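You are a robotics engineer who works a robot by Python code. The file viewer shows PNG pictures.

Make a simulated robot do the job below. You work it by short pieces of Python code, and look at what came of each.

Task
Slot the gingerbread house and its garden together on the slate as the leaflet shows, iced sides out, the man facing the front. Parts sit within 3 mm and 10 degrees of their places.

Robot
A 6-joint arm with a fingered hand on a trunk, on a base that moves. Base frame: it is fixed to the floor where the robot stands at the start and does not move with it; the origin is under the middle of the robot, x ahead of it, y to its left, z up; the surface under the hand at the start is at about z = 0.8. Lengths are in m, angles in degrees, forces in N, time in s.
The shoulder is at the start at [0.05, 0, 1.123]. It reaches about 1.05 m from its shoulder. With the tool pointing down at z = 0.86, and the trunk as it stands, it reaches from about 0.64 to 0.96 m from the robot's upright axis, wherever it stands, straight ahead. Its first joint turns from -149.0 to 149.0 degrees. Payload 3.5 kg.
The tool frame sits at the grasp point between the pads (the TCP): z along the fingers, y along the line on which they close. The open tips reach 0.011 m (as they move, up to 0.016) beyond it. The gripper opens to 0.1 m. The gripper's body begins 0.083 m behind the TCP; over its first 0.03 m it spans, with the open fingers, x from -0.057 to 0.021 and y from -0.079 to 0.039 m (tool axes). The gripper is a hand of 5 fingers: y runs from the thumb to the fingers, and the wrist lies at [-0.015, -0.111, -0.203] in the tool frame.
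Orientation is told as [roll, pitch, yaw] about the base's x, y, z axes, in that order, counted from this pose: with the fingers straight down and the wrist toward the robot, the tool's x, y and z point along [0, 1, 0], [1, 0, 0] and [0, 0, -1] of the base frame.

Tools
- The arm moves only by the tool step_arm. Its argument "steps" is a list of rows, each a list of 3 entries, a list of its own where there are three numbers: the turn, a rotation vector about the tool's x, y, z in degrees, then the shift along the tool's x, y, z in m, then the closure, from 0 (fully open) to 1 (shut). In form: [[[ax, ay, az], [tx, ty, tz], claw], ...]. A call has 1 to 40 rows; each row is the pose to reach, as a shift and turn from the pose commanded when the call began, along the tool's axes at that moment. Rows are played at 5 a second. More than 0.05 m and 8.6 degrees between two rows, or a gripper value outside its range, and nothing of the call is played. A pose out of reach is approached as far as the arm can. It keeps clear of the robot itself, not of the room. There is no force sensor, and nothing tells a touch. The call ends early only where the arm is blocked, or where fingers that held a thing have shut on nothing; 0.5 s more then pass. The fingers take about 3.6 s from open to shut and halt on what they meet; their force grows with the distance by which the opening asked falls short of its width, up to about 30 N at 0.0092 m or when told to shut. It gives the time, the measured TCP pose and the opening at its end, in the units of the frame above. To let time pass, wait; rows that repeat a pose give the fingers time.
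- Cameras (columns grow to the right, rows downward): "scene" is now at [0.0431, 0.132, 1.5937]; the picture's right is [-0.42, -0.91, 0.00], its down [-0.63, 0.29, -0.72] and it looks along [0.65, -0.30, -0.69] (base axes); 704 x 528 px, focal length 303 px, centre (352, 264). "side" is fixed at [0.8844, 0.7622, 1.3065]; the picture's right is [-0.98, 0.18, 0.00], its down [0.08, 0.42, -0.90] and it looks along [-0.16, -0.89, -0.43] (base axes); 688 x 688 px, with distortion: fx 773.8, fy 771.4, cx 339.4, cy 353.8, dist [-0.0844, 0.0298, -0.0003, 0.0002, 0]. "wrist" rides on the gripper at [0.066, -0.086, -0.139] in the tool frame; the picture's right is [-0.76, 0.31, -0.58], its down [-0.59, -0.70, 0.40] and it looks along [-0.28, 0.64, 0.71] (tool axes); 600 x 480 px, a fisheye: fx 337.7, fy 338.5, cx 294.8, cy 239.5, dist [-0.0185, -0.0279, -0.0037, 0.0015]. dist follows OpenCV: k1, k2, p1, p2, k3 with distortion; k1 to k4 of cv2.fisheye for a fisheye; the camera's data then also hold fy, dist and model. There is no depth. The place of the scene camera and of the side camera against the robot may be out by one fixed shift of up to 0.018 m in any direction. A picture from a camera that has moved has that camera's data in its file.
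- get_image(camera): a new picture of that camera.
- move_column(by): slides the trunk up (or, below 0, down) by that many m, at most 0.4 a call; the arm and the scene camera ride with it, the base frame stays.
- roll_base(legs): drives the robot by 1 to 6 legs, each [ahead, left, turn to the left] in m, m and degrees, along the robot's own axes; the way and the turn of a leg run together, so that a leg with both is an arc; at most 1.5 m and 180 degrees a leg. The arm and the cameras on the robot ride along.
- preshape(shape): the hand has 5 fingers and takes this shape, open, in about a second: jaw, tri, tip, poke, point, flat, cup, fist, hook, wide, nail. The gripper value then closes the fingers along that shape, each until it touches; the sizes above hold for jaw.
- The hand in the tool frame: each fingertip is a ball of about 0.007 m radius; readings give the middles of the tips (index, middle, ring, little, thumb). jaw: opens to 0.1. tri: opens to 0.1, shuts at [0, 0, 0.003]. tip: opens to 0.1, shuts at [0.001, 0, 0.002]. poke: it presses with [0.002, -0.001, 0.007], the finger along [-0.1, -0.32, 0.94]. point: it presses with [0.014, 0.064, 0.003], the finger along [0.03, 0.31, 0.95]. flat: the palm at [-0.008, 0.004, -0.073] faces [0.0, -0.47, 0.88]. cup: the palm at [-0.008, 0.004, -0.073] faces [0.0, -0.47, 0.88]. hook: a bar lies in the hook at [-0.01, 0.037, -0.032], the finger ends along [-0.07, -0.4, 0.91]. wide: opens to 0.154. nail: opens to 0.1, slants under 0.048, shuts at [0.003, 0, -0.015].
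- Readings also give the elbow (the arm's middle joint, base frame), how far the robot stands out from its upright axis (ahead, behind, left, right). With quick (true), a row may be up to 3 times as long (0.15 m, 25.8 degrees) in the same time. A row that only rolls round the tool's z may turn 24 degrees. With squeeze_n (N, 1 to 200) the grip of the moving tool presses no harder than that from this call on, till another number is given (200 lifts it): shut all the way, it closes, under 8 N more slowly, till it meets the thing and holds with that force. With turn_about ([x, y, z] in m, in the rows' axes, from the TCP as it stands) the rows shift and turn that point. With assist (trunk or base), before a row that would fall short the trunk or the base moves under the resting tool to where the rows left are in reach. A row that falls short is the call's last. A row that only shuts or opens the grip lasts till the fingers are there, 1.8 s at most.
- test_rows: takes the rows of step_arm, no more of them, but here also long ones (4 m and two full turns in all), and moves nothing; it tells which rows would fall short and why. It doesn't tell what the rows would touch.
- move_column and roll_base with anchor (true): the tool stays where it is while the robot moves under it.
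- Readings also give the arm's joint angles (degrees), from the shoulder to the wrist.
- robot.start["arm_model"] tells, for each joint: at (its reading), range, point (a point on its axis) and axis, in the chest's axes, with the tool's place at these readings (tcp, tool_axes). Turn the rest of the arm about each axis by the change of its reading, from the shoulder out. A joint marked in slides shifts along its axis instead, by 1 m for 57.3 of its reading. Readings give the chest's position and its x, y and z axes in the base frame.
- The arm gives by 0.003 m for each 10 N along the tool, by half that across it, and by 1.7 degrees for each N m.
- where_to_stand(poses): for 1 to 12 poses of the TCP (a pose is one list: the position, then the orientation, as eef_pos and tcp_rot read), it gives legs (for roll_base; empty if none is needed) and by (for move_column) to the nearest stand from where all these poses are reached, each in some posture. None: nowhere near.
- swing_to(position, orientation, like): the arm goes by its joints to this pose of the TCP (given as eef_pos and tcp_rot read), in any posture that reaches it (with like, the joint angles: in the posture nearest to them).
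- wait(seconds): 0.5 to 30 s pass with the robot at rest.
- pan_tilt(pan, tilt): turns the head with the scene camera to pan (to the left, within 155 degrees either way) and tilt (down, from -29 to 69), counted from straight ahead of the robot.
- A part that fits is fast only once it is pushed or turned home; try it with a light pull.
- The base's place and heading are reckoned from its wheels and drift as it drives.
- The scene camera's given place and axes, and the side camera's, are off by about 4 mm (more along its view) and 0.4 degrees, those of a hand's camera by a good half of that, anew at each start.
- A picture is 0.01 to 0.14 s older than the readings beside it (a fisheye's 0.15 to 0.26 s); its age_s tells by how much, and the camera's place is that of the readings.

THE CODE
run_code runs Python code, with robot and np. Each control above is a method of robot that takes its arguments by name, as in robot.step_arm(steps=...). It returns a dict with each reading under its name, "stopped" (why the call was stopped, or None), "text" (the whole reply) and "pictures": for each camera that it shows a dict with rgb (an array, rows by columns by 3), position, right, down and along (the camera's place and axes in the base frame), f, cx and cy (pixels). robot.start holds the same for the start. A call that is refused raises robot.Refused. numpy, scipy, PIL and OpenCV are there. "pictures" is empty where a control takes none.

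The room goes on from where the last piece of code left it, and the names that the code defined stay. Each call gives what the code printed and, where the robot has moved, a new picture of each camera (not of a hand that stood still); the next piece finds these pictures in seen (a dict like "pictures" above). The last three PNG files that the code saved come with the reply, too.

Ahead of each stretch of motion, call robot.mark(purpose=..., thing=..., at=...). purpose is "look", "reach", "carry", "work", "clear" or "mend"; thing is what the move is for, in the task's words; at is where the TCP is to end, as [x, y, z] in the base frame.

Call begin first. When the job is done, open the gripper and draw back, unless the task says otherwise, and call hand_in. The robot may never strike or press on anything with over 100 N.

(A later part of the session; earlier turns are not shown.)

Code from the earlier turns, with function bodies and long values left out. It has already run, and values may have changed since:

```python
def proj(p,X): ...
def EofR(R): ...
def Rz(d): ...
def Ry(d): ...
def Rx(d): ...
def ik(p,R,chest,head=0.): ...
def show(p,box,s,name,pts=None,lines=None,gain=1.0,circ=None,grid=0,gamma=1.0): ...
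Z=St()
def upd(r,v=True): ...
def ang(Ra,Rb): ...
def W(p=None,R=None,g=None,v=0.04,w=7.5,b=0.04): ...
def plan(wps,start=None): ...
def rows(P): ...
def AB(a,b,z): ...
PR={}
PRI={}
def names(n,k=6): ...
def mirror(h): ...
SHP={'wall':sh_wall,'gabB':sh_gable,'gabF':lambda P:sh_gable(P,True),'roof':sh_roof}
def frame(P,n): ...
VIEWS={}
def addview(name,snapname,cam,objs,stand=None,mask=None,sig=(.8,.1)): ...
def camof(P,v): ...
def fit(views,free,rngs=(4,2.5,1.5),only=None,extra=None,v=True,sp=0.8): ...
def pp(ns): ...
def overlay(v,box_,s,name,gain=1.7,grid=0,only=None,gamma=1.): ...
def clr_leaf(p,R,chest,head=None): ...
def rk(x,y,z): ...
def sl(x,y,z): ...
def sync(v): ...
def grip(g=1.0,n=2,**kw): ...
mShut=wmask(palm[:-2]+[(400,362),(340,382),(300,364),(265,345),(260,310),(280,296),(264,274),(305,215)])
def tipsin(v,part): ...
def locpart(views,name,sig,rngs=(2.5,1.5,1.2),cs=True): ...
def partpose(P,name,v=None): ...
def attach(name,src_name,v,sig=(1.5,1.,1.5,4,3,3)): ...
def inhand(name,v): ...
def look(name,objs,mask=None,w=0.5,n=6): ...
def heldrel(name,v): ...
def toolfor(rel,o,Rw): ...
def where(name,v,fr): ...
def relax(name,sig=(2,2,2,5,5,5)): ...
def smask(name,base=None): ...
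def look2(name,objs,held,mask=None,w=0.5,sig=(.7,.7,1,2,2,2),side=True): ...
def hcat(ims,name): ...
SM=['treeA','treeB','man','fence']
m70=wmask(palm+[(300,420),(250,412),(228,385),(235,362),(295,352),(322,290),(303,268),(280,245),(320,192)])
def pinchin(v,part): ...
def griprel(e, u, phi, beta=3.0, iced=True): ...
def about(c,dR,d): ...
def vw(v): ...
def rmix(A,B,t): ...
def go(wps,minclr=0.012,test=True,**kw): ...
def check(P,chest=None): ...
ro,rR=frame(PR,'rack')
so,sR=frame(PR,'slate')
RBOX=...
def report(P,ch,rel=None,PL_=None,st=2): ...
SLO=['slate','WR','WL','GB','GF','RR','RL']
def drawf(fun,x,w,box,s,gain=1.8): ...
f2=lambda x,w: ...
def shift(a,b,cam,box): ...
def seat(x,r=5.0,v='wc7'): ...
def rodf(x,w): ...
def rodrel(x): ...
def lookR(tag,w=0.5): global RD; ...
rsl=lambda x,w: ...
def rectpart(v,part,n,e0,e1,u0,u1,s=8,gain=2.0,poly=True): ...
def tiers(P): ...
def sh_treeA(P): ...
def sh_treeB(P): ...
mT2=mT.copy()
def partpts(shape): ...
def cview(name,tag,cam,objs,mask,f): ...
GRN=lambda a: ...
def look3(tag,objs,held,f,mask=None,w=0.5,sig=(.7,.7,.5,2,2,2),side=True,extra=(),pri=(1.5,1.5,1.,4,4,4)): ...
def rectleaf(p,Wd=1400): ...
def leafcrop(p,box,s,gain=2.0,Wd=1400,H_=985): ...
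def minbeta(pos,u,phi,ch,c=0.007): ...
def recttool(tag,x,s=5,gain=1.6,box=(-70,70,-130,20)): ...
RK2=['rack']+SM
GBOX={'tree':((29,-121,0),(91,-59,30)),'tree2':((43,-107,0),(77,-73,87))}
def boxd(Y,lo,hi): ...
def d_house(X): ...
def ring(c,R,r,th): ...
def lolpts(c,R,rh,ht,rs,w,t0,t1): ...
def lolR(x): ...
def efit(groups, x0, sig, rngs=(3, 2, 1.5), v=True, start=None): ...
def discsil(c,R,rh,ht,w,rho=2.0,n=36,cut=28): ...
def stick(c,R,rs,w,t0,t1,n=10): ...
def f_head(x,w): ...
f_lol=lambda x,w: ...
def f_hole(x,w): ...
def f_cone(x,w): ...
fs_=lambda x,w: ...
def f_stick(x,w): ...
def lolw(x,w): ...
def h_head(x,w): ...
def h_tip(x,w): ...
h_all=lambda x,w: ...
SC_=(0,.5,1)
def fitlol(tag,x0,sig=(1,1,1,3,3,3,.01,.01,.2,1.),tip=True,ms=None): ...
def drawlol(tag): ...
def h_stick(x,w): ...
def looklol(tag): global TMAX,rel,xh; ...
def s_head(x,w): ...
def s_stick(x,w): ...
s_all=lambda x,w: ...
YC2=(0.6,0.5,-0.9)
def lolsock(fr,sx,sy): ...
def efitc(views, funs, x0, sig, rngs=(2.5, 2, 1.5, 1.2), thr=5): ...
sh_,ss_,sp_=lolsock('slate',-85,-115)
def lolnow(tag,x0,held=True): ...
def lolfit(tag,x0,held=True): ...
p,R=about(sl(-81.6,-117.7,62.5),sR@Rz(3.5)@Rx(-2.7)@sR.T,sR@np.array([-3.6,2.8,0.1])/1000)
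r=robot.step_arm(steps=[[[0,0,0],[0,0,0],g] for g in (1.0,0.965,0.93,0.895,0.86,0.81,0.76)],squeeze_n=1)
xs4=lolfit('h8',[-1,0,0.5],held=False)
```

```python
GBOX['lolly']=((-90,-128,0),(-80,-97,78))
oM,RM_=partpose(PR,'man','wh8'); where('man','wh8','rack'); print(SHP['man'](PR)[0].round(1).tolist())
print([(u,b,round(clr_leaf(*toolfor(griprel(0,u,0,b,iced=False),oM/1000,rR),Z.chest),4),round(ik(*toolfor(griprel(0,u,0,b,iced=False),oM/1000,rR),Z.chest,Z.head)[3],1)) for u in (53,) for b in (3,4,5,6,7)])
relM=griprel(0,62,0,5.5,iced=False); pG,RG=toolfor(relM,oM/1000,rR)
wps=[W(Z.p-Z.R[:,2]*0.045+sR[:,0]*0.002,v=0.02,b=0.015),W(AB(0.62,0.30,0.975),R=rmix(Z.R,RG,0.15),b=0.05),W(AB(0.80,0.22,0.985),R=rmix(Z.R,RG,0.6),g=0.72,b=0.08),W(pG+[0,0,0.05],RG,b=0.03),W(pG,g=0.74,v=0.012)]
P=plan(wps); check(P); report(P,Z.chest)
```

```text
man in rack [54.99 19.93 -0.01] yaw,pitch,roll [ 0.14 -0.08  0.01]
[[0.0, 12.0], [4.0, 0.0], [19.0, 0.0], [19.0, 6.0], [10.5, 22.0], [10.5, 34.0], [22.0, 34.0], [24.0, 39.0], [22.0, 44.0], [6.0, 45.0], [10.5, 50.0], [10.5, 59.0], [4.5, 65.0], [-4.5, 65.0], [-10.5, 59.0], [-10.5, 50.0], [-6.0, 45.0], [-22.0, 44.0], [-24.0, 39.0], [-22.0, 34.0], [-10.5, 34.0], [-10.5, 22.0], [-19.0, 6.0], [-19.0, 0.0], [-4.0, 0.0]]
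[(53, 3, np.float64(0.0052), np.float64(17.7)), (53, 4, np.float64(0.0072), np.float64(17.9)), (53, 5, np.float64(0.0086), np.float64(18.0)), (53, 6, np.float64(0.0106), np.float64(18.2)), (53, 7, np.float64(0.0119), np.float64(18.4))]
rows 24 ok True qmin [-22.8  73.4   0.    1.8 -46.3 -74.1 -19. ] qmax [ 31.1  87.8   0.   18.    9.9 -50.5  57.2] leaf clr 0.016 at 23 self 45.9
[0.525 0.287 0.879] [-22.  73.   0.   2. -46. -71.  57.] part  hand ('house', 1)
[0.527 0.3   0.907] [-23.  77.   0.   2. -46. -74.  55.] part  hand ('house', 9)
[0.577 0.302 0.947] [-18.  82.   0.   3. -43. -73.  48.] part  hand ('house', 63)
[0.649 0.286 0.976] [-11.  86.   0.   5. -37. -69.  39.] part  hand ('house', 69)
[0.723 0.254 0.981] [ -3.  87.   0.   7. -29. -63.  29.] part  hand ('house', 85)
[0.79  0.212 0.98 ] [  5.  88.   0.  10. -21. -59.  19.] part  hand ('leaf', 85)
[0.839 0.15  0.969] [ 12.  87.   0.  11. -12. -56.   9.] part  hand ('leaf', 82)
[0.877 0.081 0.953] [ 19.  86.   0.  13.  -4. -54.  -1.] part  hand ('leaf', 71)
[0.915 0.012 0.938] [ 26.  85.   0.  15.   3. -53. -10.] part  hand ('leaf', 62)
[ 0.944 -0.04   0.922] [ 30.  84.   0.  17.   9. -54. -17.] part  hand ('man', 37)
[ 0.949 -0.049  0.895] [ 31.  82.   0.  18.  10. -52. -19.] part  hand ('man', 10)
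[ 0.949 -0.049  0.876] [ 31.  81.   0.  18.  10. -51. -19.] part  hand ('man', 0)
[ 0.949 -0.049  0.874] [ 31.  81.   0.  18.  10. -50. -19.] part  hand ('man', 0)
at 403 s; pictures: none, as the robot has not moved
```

```python
wps[0]=W(Z.p-Z.R[:,2]*0.055+sR[:,0]*0.003,v=0.02,b=0.018)
robot.mark(purpose='reach',thing='gingerbread man',at=(pG-[0,0,0.009]).tolist())
go(wps,squeeze_n=8)
look('h9',RK2,m70); relax('man',(.7,1.5,.2,.2,1,.7)); locpart(['wh9'],'man',[.5,.8,0,0,0,.4]); tipsin('wh9','man'); print(pinchin('wh9','man')[0])
overlay('wh9',(150,200,400,400),4,'a.png')
addview('sh9','h9','side',SLO,None,smask('h9'))
xs5=efitc(['sh9'],[sh_,ss_],xs4,[4,2,2,.01,.01,.01,.2]); efitc(['sh8'],[sh_,ss_],xs4,[4,2,2,.01,.01,.01,.2])
hcat([show(vw(v),(450,390,495,470),8,None,gain=1.4) for v in ('sh5','sh8','sh9')],'b.png')
```

```text
rows 25 ok True qmin [-22.8  73.4   0.    1.8 -46.3 -75.2 -19. ] qmax [ 31.1  87.7   0.   18.    9.9 -50.5  57.2] leaf clr 0.016 at 24 self 44.8
t 409.2 stopped None pos [0.8377, -0.4477, 0.8738] [-0.1, 5.5, -16.9] gap 0.0253 q [31.2, 80.8, 0.0, 18.0, 9.9, -50.5, -19.0] chest [0.0288, -0.0265, 1.2151] err mm [-1.4 -1.9  0.3] deg [-0.1   0.03 -0.25]
gap 0.0253 [[-0.0001, 0.0203, 0.0048], [-0.0088, -0.0122, -0.0322], [-0.0003, -0.0204, 0.0031]]
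coarse 0.72 -> 0.78 [ 0.7 -0.7 -0.7]
wh9 rack 604/649 0.16
vh9_0=0.70(0.14)  vh9_1=0.75(0.25)  vh9_2=-0.58(0.14)  vh9_3=-0.04(0.07)  vh9_4=-0.01(0.09)  vh9_5=-0.07(0.03)
coarse 0.59 -> 0.62 [-0.1  1.  -0.1]
wh9 man 106/137 0.24
man_0=54.87(0.29)  man_1=20.88(0.22)  man_2=-0.02(0.20)  man_3=0.00(0.18)  man_4=-0.00(0.29)  man_5=0.11(0.42)
tips in part frame (idx,mid,thumb) [[19.9, -1.8, 57.6], [-8.9, -10.2, 97.7], [-20.4, -1.8, 63.3]]
[-0.1206 -1.5966 61.1133]
['sh9'] [-8.24, -0.19, -2.08, 62.54, 15.0, 3.14, 2.56] sd [0.79, 0.1, 0.24, 0.01, 0.01, 0.01, 0.1] [45, 22] 0.21
['sh8'] [-4.5, 0.15, -2.52, 62.54, 15.0, 3.14, 2.58] sd [0.95, 0.11, 0.23, 0.01, 0.01, 0.01, 0.11] [48, 23] 0.29
at 410 s; pictures: scene, wrist, side, a.png, b.png
```

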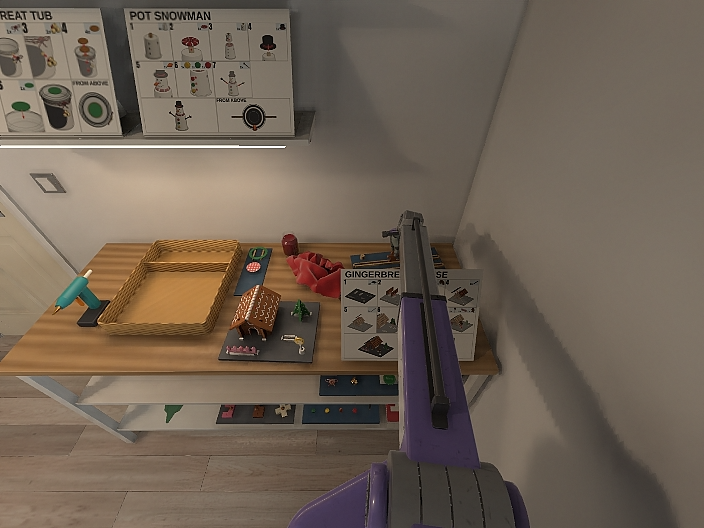

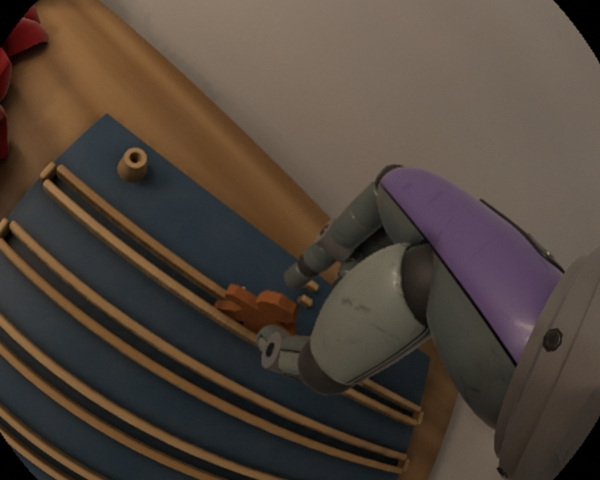

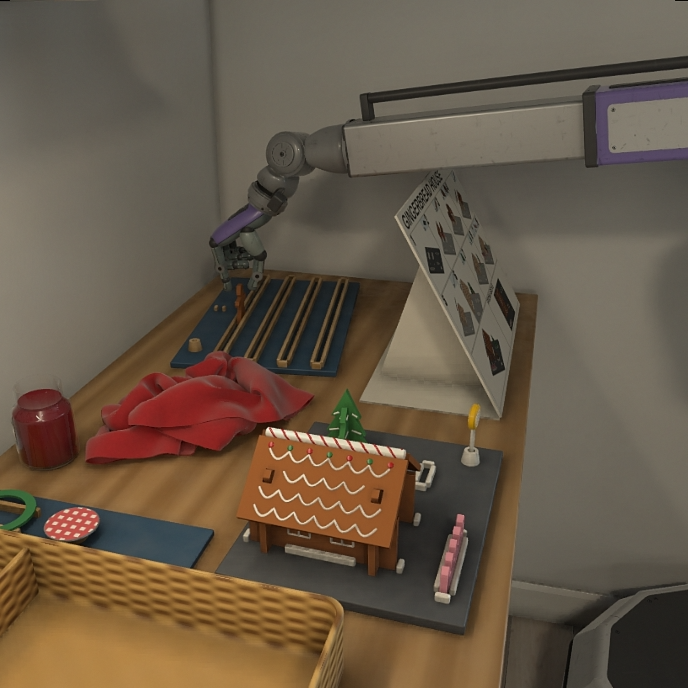

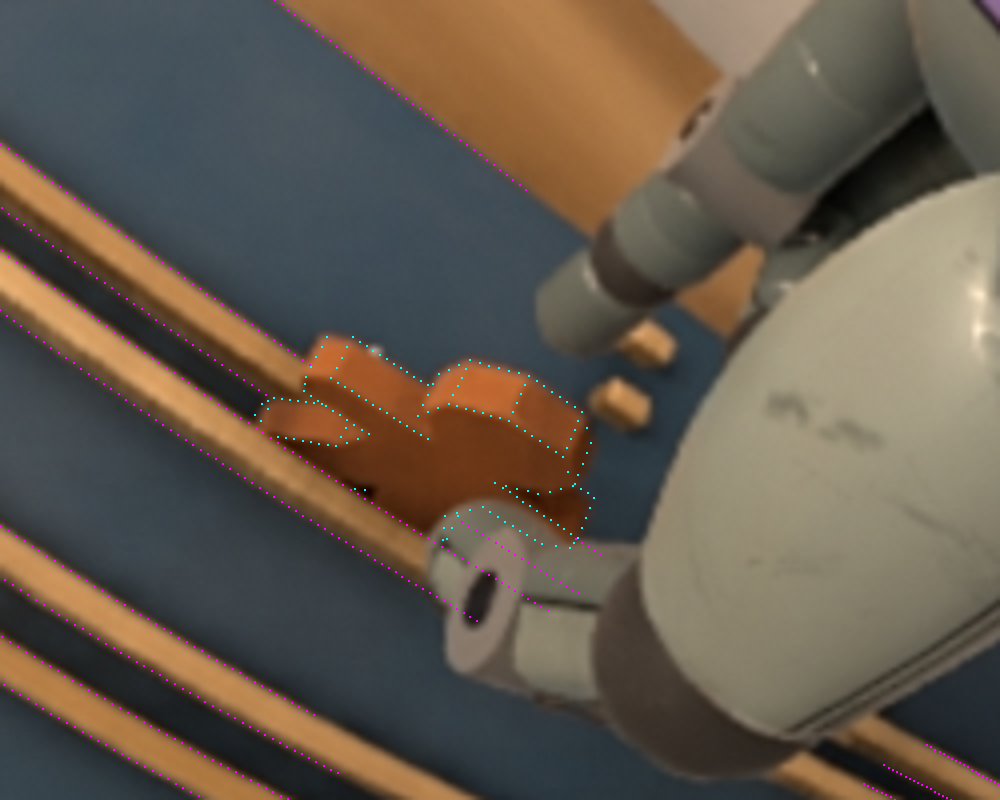

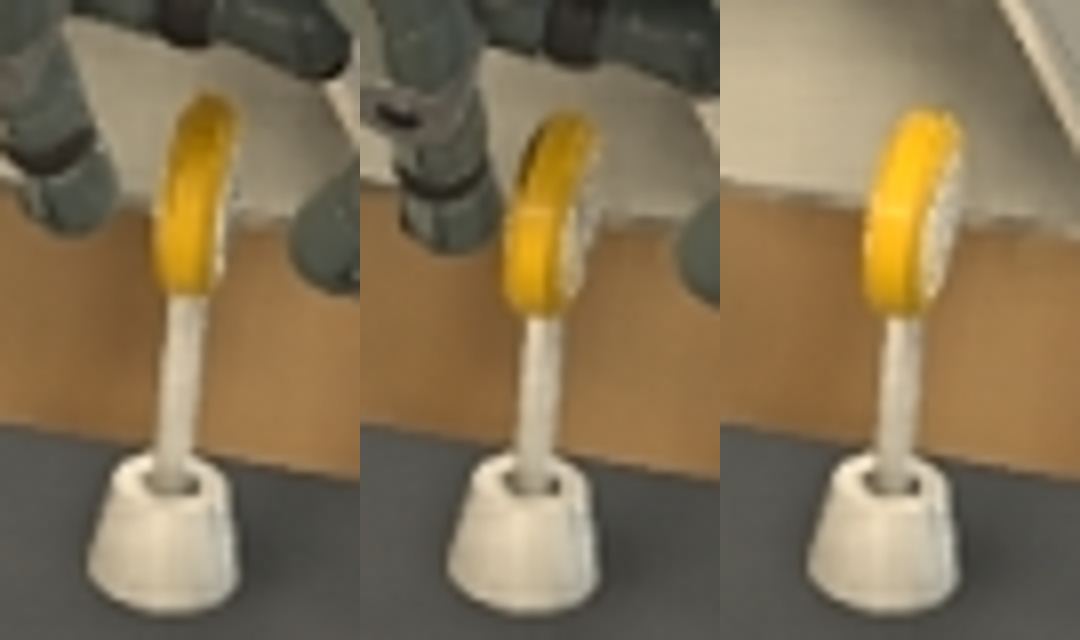

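```python
sync('wh9'); c,Rw=pinchin('wh9','man')
go([W(Z.p+Rw@(np.array([1.2,-0.8,53])-c)/1000,g=0.85,v=0.003)],minclr=0.005)
grip(1.0,2,squeeze_n=8)
look('i1',RK2,mT2,w=0); relax('man',[1,1.5,.5,1,6,1]); locpart(['wi1'],'man',[.7,.7,0,0,3,.5]); tipsin('wi1','man'); where('man','wi1','rack')
overlay('wi1',(170,220,350,400),5,'a.png')
```

```text
sync [-0.37 -0.56 -0.6 ] [-0.16  0.13 -0.17]
rows 5 ok True qmin [ 30.8  80.    0.   18.    9.5 -50.3 -18.5] qmax [ 30.9  80.6   0.   18.1   9.5 -49.8 -18.5] leaf clr 0.011 at 4 self 69.7
t 411.7 stopped None pos [0.8403, -0.4488, 0.864] [-0.1, 5.5, -16.9] gap 0.0121 q [31.1, 80.1, 0.0, 18.1, 9.9, -49.9, -19.1] chest [0.0288, -0.0265, 1.2151] err mm [ 0.1 -2.8 -0.8] deg [ 0.06 -0.1  -0.08]
t 414.1 stopped None pos [0.8403, -0.4488, 0.864] [-0.1, 5.5, -16.9] gap 0.0121 q [31.1, 80.1, 0.0, 18.1, 9.9, -49.9, -19.1] chest [0.0288, -0.0265, 1.2151] err mm [ 0.1 -2.8 -0.8] deg [ 0.06 -0.1  -0.08]
[[0.0022, 0.0107, 0.0024], [-0.0089, -0.0115, -0.0361], [-0.0233, -0.0196, -0.0502], [-0.0311, -0.0185, -0.0591], [0.0009, -0.0063, 0.0032]]
gap 0.0121 [[0.0022, 0.0107, 0.0024], [-0.0089, -0.0115, -0.0361], [0.0009, -0.0063, 0.0032]]
coarse 0.76 -> 0.79 [-0.5  0.8  0.2]
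wi1 rack 630/663 0.13
vi1_0=-0.37(0.13)  vi1_1=2.62(0.25)  vi1_2=0.23(0.14)  vi1_3=-0.04(0.08)  vi1_4=0.01(0.09)  vi1_5=-0.07(0.03)
coarse 0.39 -> 0.57 [-0.   0.   4.9  0.1]
wi1 man 90/110 0.29
man_0=54.70(0.45)  man_1=20.69(0.43)  man_2=0.02(0.48)  man_3=-0.11(0.46)  man_4=5.65(0.44)  man_5=0.74(0.65)
tips in part frame (idx,mid,thumb) [[6.4, 0.8, 53.0], [-16.0, -10.0, 91.5], [-10.6, -0.3, 52.2]]
man in rack [54.7  20.69  0.02] yaw,pitch,roll [ 0.74  5.65 -0.08]
at 414 s; pictures: scene, wrist, side, a.png
```

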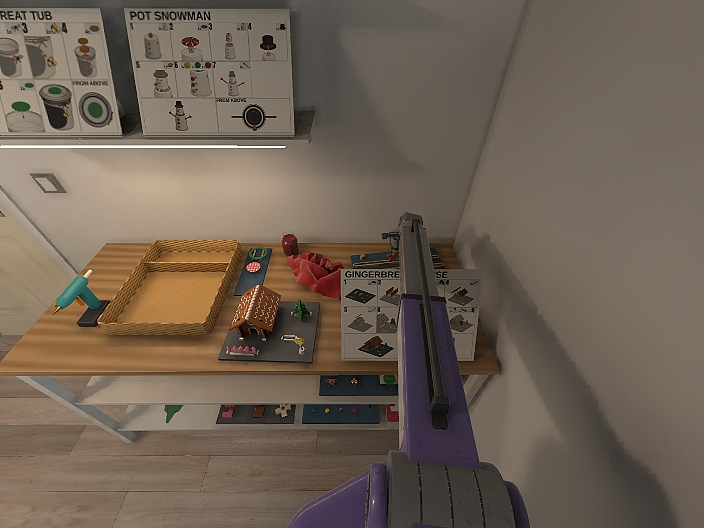

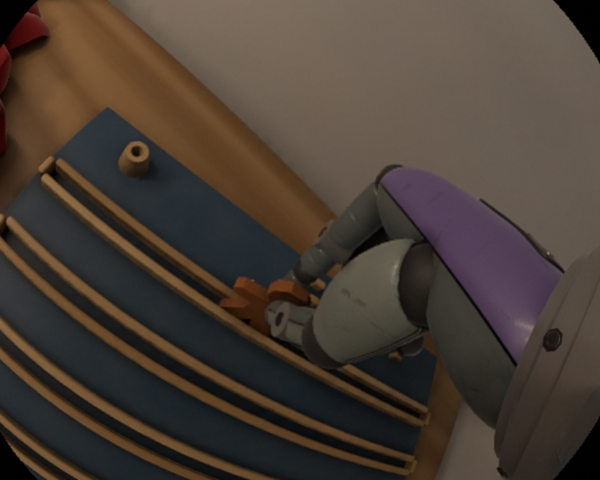

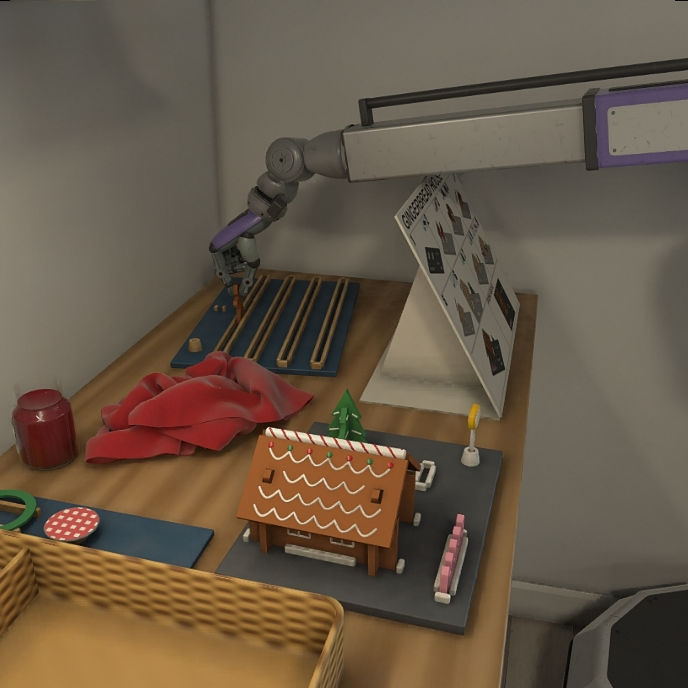

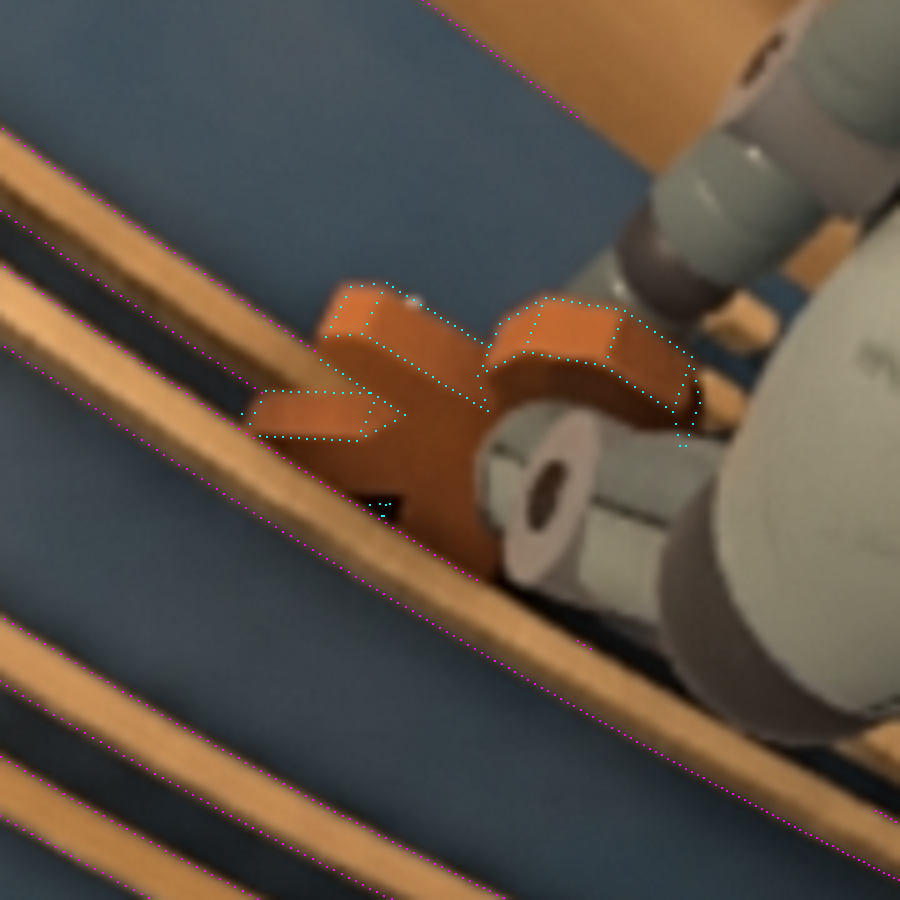

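```python
attach('hM','man','wi1'); inhand('hM','wi1'); sync('wi1')
SM.remove('man'); RK2=['rack']; RBOX.pop('man')
robot.mark(purpose='carry',thing='gingerbread man',at=(sl(-36,-65,56)).tolist())
go([W(Z.p+rR@np.array([1.2,0,13])/1000,v=0.004,b=0.005),W(Z.p+rR@np.array([-2,3,50])/1000,v=0.015)],minclr=0.005)
x,rel=look2('i2',RK2+['hM'],'hM',mask=mT2,side=True,sig=(1,1,1,4,3,4)); tipsin('wi2','hM')
overlay('wi2',(170,220,350,400),5,'a.png')
M1={n:PR[n] for n in names('man_')}
for n,x_ in zip(names('man_'),[54.95,20.3,0,0,0,0]): PR[n]=x_
L=[]; o,R=frame(PR,'rack')
for v in VIEWS:
    if v[0]=='w' and 'man' in VIEWS[v]['objs'] and v[-1]!='g' and v!='wi1':
        c=camof(PR,v); cp=R.T@(c['position']*1000-o); d=cp-[55,20,35]; uv=proj(c,rk(55,20,35))[0]
        if 0<uv[0]<600 and 0<uv[1]<480 and mShut[int(uv[1]),int(uv[0])]: L.append((round(abs(d[0])/np.linalg.norm(d)**2*338,2),v,np.sign(d[0])))
L.sort(key=lambda l:-l[0]); print(L[:8])
hcat([rectpart(l[1],'man',3.5*l[2],-30,30,-5,72,7) for l in L[:3]]+[rectpart('wi2','hM',-3.5,-30,30,-5,72,7)],'b.png')
```

```text
pinch point in part [-4.32 -1.27 52.43] normal in tool [ 0.9 89.1  0.1] e in tool [89.1 -0.9 -0. ]
sync [-0.67 -0.4  -0.67] [ 0.01 -0.02 -0.01]
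rows 8 ok True qmin [ 30.7  80.    0.   17.5   9.  -53.2 -18.6] qmax [ 30.9  83.5   0.   18.1   9.6 -49.8 -17.7] leaf clr 0.011 at 0 self 66.8
t 416.1 stopped None pos [0.8386, -0.4446, 0.9162] [-0.1, 5.5, -16.9] gap 0.0043 q [31.0, 83.8, 0.0, 17.5, 9.4, -53.5, -18.2] chest [0.0288, -0.0265, 1.2151] err mm [ 0.1 -1.7  2. ] deg [ 0.05 -0.08 -0.07]
gap 0.0046 [[0.0006, 0.0127, 0.0026], [-0.0079, -0.0148, -0.048], [0.0001, -0.0057, 0.0037]]
coarse 0.81 -> 0.81 [-0.3 -0.2 -0.5]
wi2 rack 743/813 0.15
vi2_0=-0.16(0.22)  vi2_1=1.39(0.31)  vi2_2=-0.18(0.16)  vi2_3=-0.07(0.08)  vi2_4=-0.00(0.10)  vi2_5=-0.09(0.03)
coarse 0.60 -> 0.66 [-0.5 -0.3 -0.4 -1.8 -0.8 -1.9]
wi2 hM 107/133 0.27
hM_0=-0.27(0.49)  hM_1=-0.28(0.77)  hM_2=-0.61(1.18)  hM_3=-1.76(0.33)  hM_4=-1.19(0.37)  hM_5=-1.62(0.58)
wi2 rack 746/817 0.15|hM 109/132 0.25
si2 rack 609/656 0.51|hM 29/33 0.22
pinch point in part [-4.28 -0.86 52.08] normal in tool [ 3.  86.5 -1.7] e in tool [86.8 -3.   1.2]
hM in rack [53.93 21.76 51.67] yaw,pitch,roll [ 2.8   3.91 -1.15]
sync [-0.52 -0.46  1.31] [-0.02  0.08 -0.01]
tips in part frame (idx,mid,thumb) [[8.4, -0.9, 52.1], [-17.9, -9.1, 103.3], [-10.0, -0.5, 51.6]]
[(np.float64(0.85), 'wt', np.float64(-1.0)), (np.float64(0.84), 'wk', np.float64(-1.0)), (np.float64(0.84), 'wl', np.float64(-1.0)), (np.float64(0.82), 'wI', np.float64(-1.0)), (np.float64(0.81), 'wV', np.float64(1.0)), (np.float64(0.81), 'ws', np.float64(-1.0)), (np.float64(0.8), 'wM', np.float64(-1.0)), (np.float64(0.78), 'wm', np.float64(-1.0))]
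at 417 s; pictures: scene, wrist, side, a.png, b.png
```

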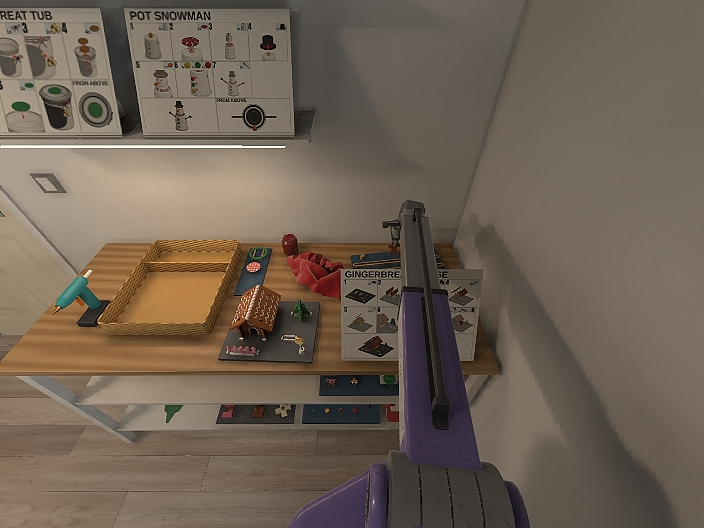

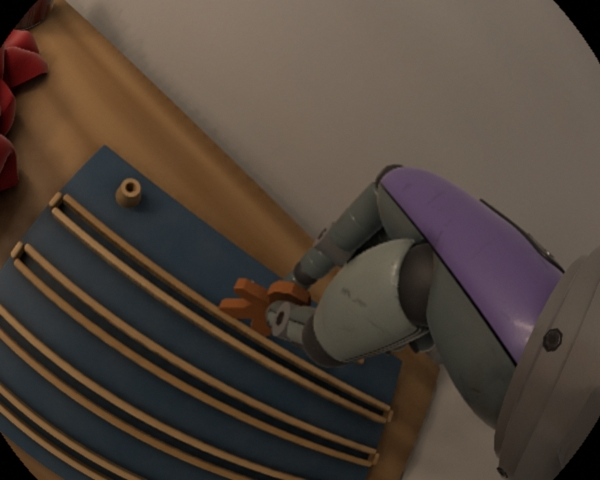

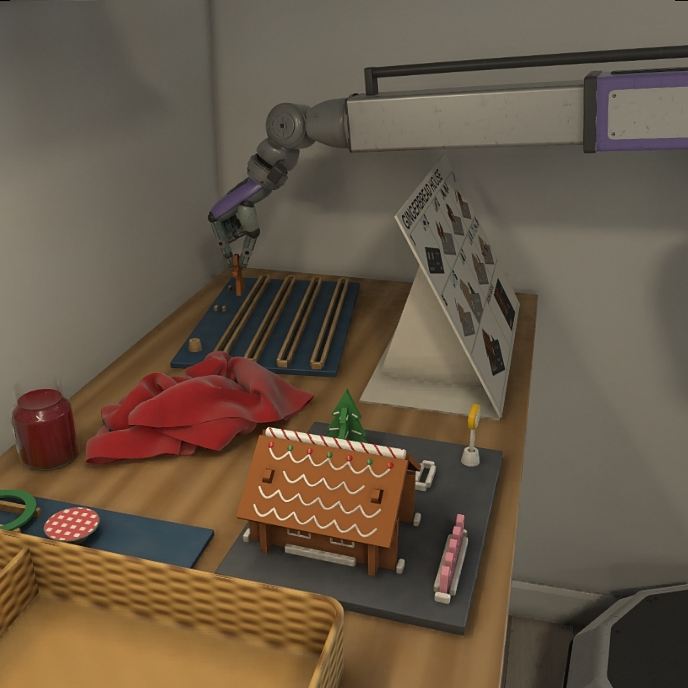

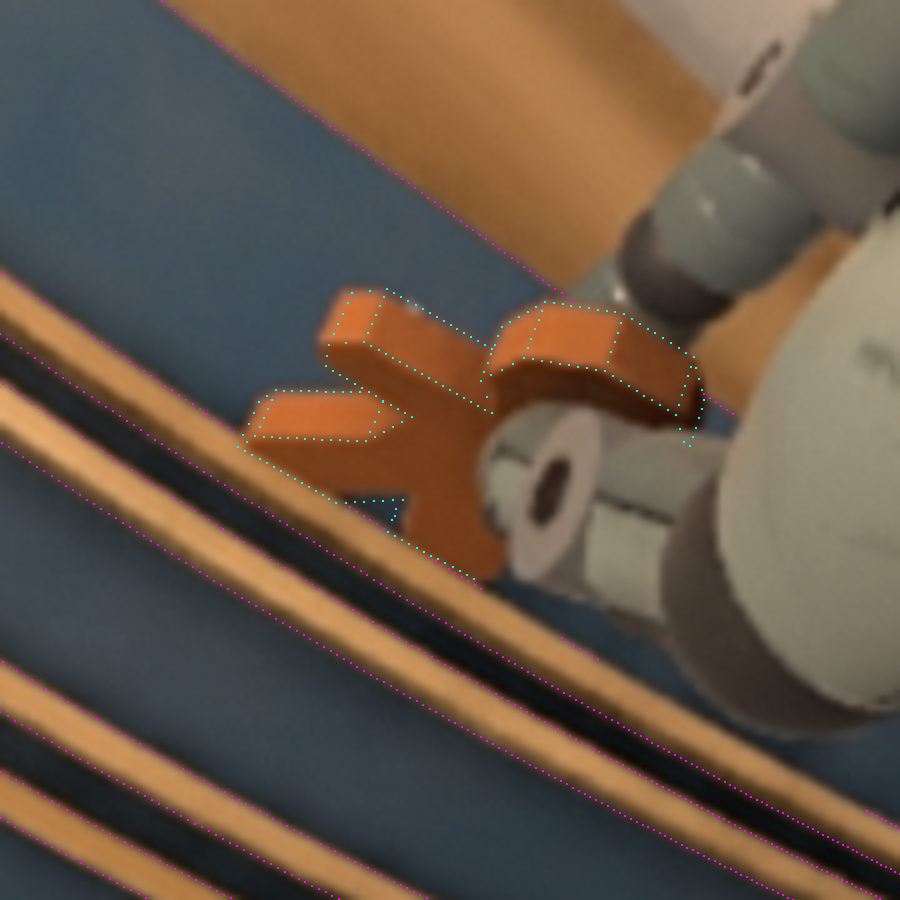

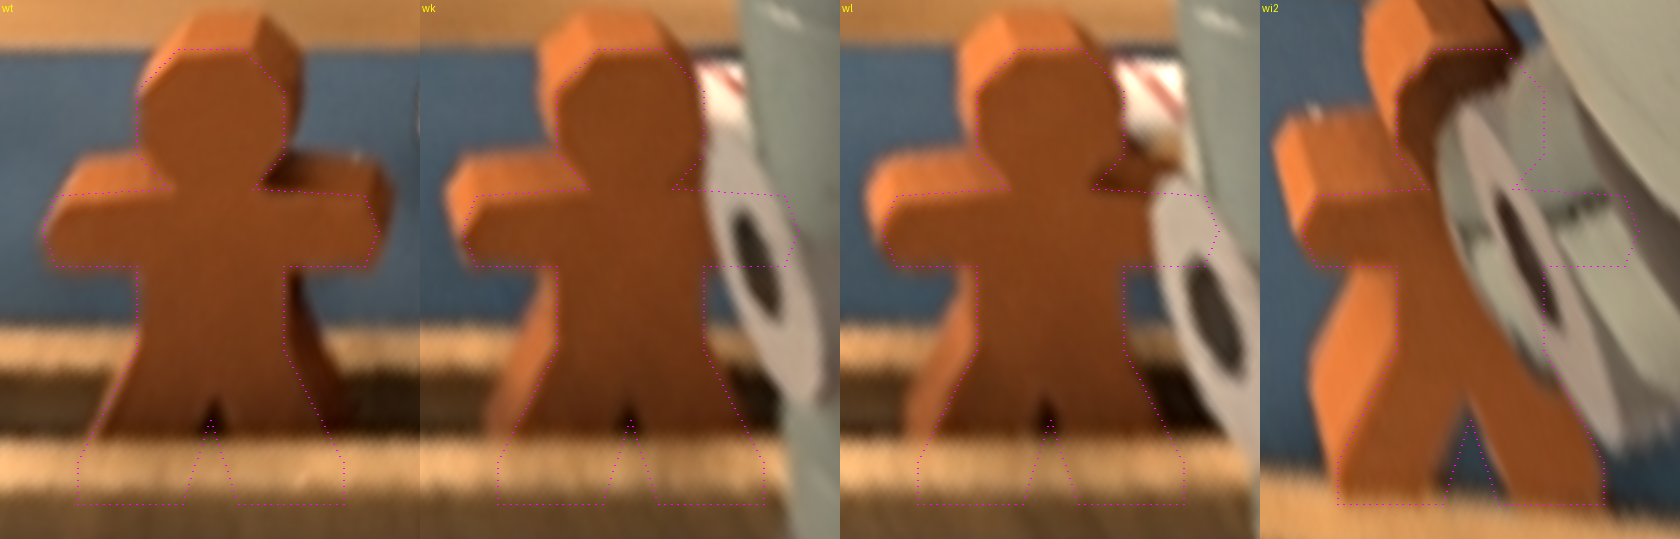

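```python
MP=[(0,16),(6,0),(19,0),(19,5),(10.5,22),(10.5,34),(22,34),(24,38.5),(21.5,43.5),(5,44.5),(10.5,50),(10.5,58.5),(5,64)]
MN=[]
for i,(a,b) in enumerate(MP):
    for k,x_ in (('e',a),('u',b)):
        n='M%d%s'%(i,k); PR[n]=x_; PRI[n]=(x_,0.7)
        if x_!=0: MN.append(n)
def sh_man(P): return [mirror([(P['M%de'%i],P['M%du'%i]) for i in range(len(MP))])]
SHP['man']=sh_man
for n,x_,s in zip(names('man_'),[54.95,20.3,0,0,0,0],[.3,.7,.05,.05,.2,.3]): PRI[n]=(x_,s)
relax('hM',(1,1,1,3,3,3))
fit(['wt','wk','ws','wI','wM','wf7','wf9','wg1','wi2','si2'],MN+names('man_')+names('hM_'),rngs=(1.5,1.2,1.0),only=['man','hM']); print(np.round(sh_man(PR)[0][:13],1).tolist()); pp(names('man_')); inhand('hM','wi2')
rel=heldrel('hM','wi2'); PT=partpts('man')
pH,RH=toolfor(rel,sl(-40,-65,15),sR@Rz(180)); print(np.round(ik(pH,RH,Z.chest,Z.head),1),EofR(RH))
for dz in (40,80,120): print(dz,np.round(ik(pH+[0,0,dz/1000],RH,Z.chest,Z.head),1))
```

```text
wt man 114/118 0.31
wk man 67/70 0.22
ws man 108/114 0.18
wI man 144/151 0.21
wM man 129/142 0.27
wf7 man 156/161 0.28
wf9 man 165/175 0.30
wg1 man 123/130 0.32
wi2 hM 128/133 0.23
si2 hM 27/33 0.30
[[0.0, 16.1], [6.1, 0.0], [18.9, 0.0], [19.6, 4.6], [10.5, 22.2], [10.8, 33.4], [22.3, 33.6], [24.9, 37.9], [21.8, 42.4], [4.6, 44.4], [10.7, 50.3], [11.0, 58.3], [5.0, 64.3]]
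man_0=55.18(0.12)  man_1=19.93(0.06)  man_2=-0.01(0.05)  man_3=0.01(0.05)  man_4=0.05(0.13)  man_5=-0.23(0.13)
pinch point in part [-4.4  -0.51 51.8 ] normal in tool [ 2.8 87.  -1.2] e in tool [87.2 -2.8  0.3]
[  -3.9   79.4    0.    12.8   19.7 -109.5 -145.1] [  0.2561   1.1996 150.3494]
40 [  -3.9   82.6    0.    12.4   20.1 -112.5 -143.9]
80 [  -3.9   85.9    0.    12.2   20.6 -115.6 -142.7]
120 [  -3.9   89.2    0.    12.1   21.2 -118.7 -141.4]
at 417 s; pictures: none, as the robot has not moved
```

```python
def lean(R,deg): return sR@Ry(-deg)@sR.T@R   # top of the hand toward the robot
R1_=lean(Rz(40)@Z.R,6); R2_=lean(Rz(-70)@RH,16); R3_=lean(Rz(-8)@RH,14)
wps=[W(AB(0.935,-0.02,0.965),Rz(8)@Z.R,v=0.035,b=0.04,w=8),W(AB(0.85,0.15,0.995),R1_,b=0.1,w=8),W(AB(0.72,0.31,1.005),R2_,b=0.08,w=8),W(sl(-28,-66,170),R3_,b=0.05,w=8,v=0.035),W(pH+[0,0,0.045],lean(RH,1),v=0.025,b=0.025),W(pH,RH,v=0.009)]
P=plan(wps); check(P); report(P,Z.chest,rel,PT)
n=0
while n<len(P) and ang(Z.R,P[n][1])<175: n+=1
print(n,robot.test_rows(steps=rows(P[:n]))['text'][:300])
```

```text
rows 31 ok True qmin [  -4.1   79.4    0.     9.8    9.4 -111.1 -145.1] qmax [ 30.6  90.    0.   17.4  31.  -53.9 -18.5] leaf clr 0.052 at 0 self 8.9
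[ 0.945 -0.045  0.921] [ 31.  84.   0.  17.   9. -54. -19.] part ('rails', 47) hand ('leaf', 52)
[ 0.931 -0.013  0.961] [ 29.  87.   0.  17.  13. -58. -26.] part ('rails', 87) hand ('leaf', 81)
[0.898 0.054 0.978] [ 25.  88.   0.  15.  18. -59. -37.] part ('rails', 103) hand ('leaf', 92)
[0.861 0.122 0.989] [ 21.  88.   0.  13.  22. -60. -48.] part ('cloth', 106) hand ('leaf', 97)
[0.824 0.179 0.996] [ 17.  89.   0.  12.  26. -63. -61.] part ('cloth', 91) hand ('leaf', 72)
[0.788 0.226 1.   ] [ 14.  89.   0.  11.  29. -67. -74.] part ('cloth', 99) hand ('leaf', 57)
[0.753 0.267 1.002] [ 10.  90.   0.  10.  31. -72. -86.] part ('house', 72) hand ('leaf', 57)
[0.719 0.295 1.001] [  7.  90.   0.  10.  31. -78. -97.] part ('house', 49) hand ('leaf', 64)
[0.685 0.312 0.998] [   5.   90.    0.   10.   29.  -85. -107.] part ('house', 42) hand ('leaf', 71)
[0.652 0.32  0.992] [   2.   90.    0.   10.   26.  -92. -118.] part ('house', 39) hand ('leaf', 79)
[0.619 0.324 0.985] [  -1.   89.    0.   10.   22.  -99. -128.] part ('house', 45) hand ('house', 86)
[0.59  0.328 0.966] [  -4.   88.    0.   10.   18. -106. -138.] part ('house', 53) hand ('house', 89)
[0.583 0.33  0.927] [  -4.   83.    0.   12.   19. -111. -143.] part ('house', 27) hand ('house', 62)
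[0.582 0.33  0.904] [  -4.   81.    0.   12.   20. -111. -144.] part ('house', 27) hand ('house', 50)
[0.582 0.33  0.887] [  -4.   80.    0.   13.   20. -110. -145.] part ('house', 22) hand ('house', 38)
[0.582 0.33  0.88 ] [  -4.   79.    0.   13.   20. -109. -145.] part ('house', 22) hand ('house', 32)
[0.582 0.33  0.88 ] [  -4.   79.    0.   13.   20. -109. -145.] part ('house', 22) hand ('house', 32)
31 every row is in reach
fingertips at the last pose, as now bent (base frame): [[0.656, 0.057, 0.878], [0.683, 0.052, 0.93], [0.694, 0.063, 0.937], [0.696, 0.072, 0.945], [0.672, 0.049, 0.879]]
at 417 s; pictures: scene, wrist, side
```

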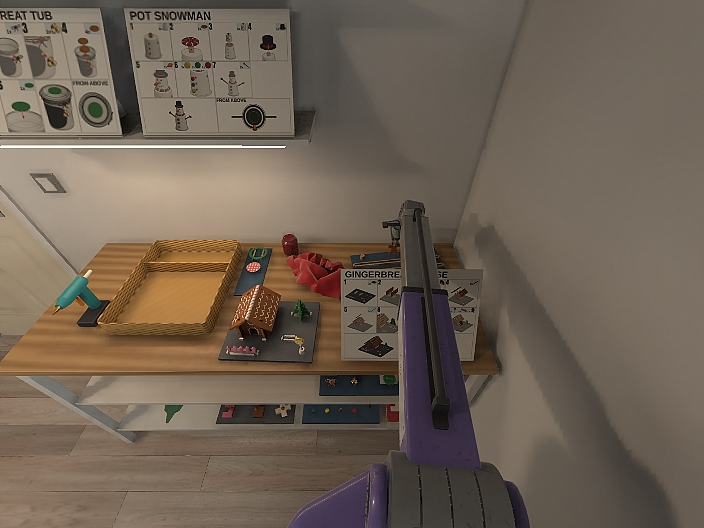

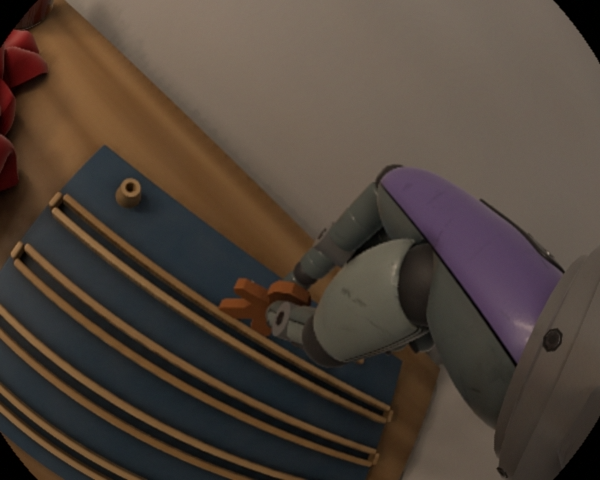

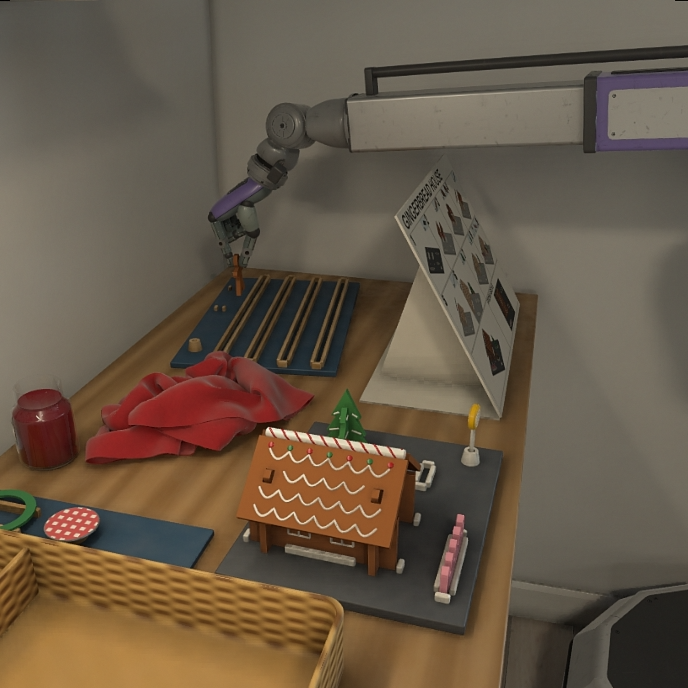

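```python
go(wps)
x,rel=look2('i3',SLO+['hM'],'hM',mask=mT2,sig=(1,1.5,1,3,3,3)); tipsin('wi3','hM')
overlay('wi3',(130,170,380,400),4,'a.png')
overlay('si3',(380,360,510,500),6.5,'b.png',gain=1.3)
```

```text
rows 31 ok True qmin [  -4.1   79.4    0.     9.8    9.4 -111.1 -145.1] qmax [ 30.6  90.    0.   17.4  31.  -53.9 -18.5] leaf clr 0.052 at 0 self 8.9
t 423.6 stopped None pos [0.6664, 0.0526, 0.8808] [0.0, 1.6, 150.4] gap 0.0001 q [-3.6, 79.6, 0.0, 12.6, 19.5, -109.4, -145.5] chest [0.0286, -0.0245, 1.2142] err mm [-0.3 -0.7  0.4] deg [ 0.02 -0.47  0.06]
gap 0.0001 [[0.0013, 0.0104, 0.0016], [-0.0079, -0.0148, -0.048], [-0.0005, -0.0069, 0.0037]]
coarse 0.55 -> 0.74 [ 0.8 -1.8  0.3]
wi3 slate 258/272 0.17
vi3_0=0.91(0.21)  vi3_1=-0.34(0.21)  vi3_2=0.41(0.21)  vi3_3=-0.00(0.14)  vi3_4=-0.04(0.10)  vi3_5=-0.04(0.06)
coarse 0.38 -> 0.54 [-0.1 -2.   0.5 -0.1  4.  -0.6]
wi3 hM 99/132 0.46
hM_0=-0.74(0.52)  hM_1=-1.67(0.77)  hM_2=0.83(1.20)  hM_3=-0.98(0.34)  hM_4=3.73(0.48)  hM_5=-2.21(0.63)
wi3 slate 249/258 0.22|WR 2/6 0.20|GF 31/46 0.28|RR 66/69 0.43|RL 15/19 0.94|TA 84/119 0.52|TB 97/114 0.44|FE 2/4 0.82|hM 99/133 0.48
si3 slate 438/440 0.18|WR 39/41 0.45|WL 52/56 0.18|GB 42/47 0.13|GF 47/48 0.08|RR 51/63 0.53|RL 249/254 0.39|TA 31/34 0.31|TB 76/86 0.24|FE 87/98 0.21|hM 37/50 0.47
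pinch point in part [-2.66 -0.55 53.28] normal in tool [ 3.2 86.7 -1. ] e in tool [85.  -3.3 -3.8]
hM in slate [-36.63 -68.75  15.46] yaw,pitch,roll [-179.59    0.56    3.96]
sync [ 0.94 -0.51  1.8 ] [-0.   -0.41  0.  ]
tips in part frame (idx,mid,thumb) [[7.8, 0.2, 54.4], [-17.0, -4.2, 104.9], [-9.6, -0.7, 52.7]]
at 424 s; pictures: scene, wrist, side, a.png, b.png
```

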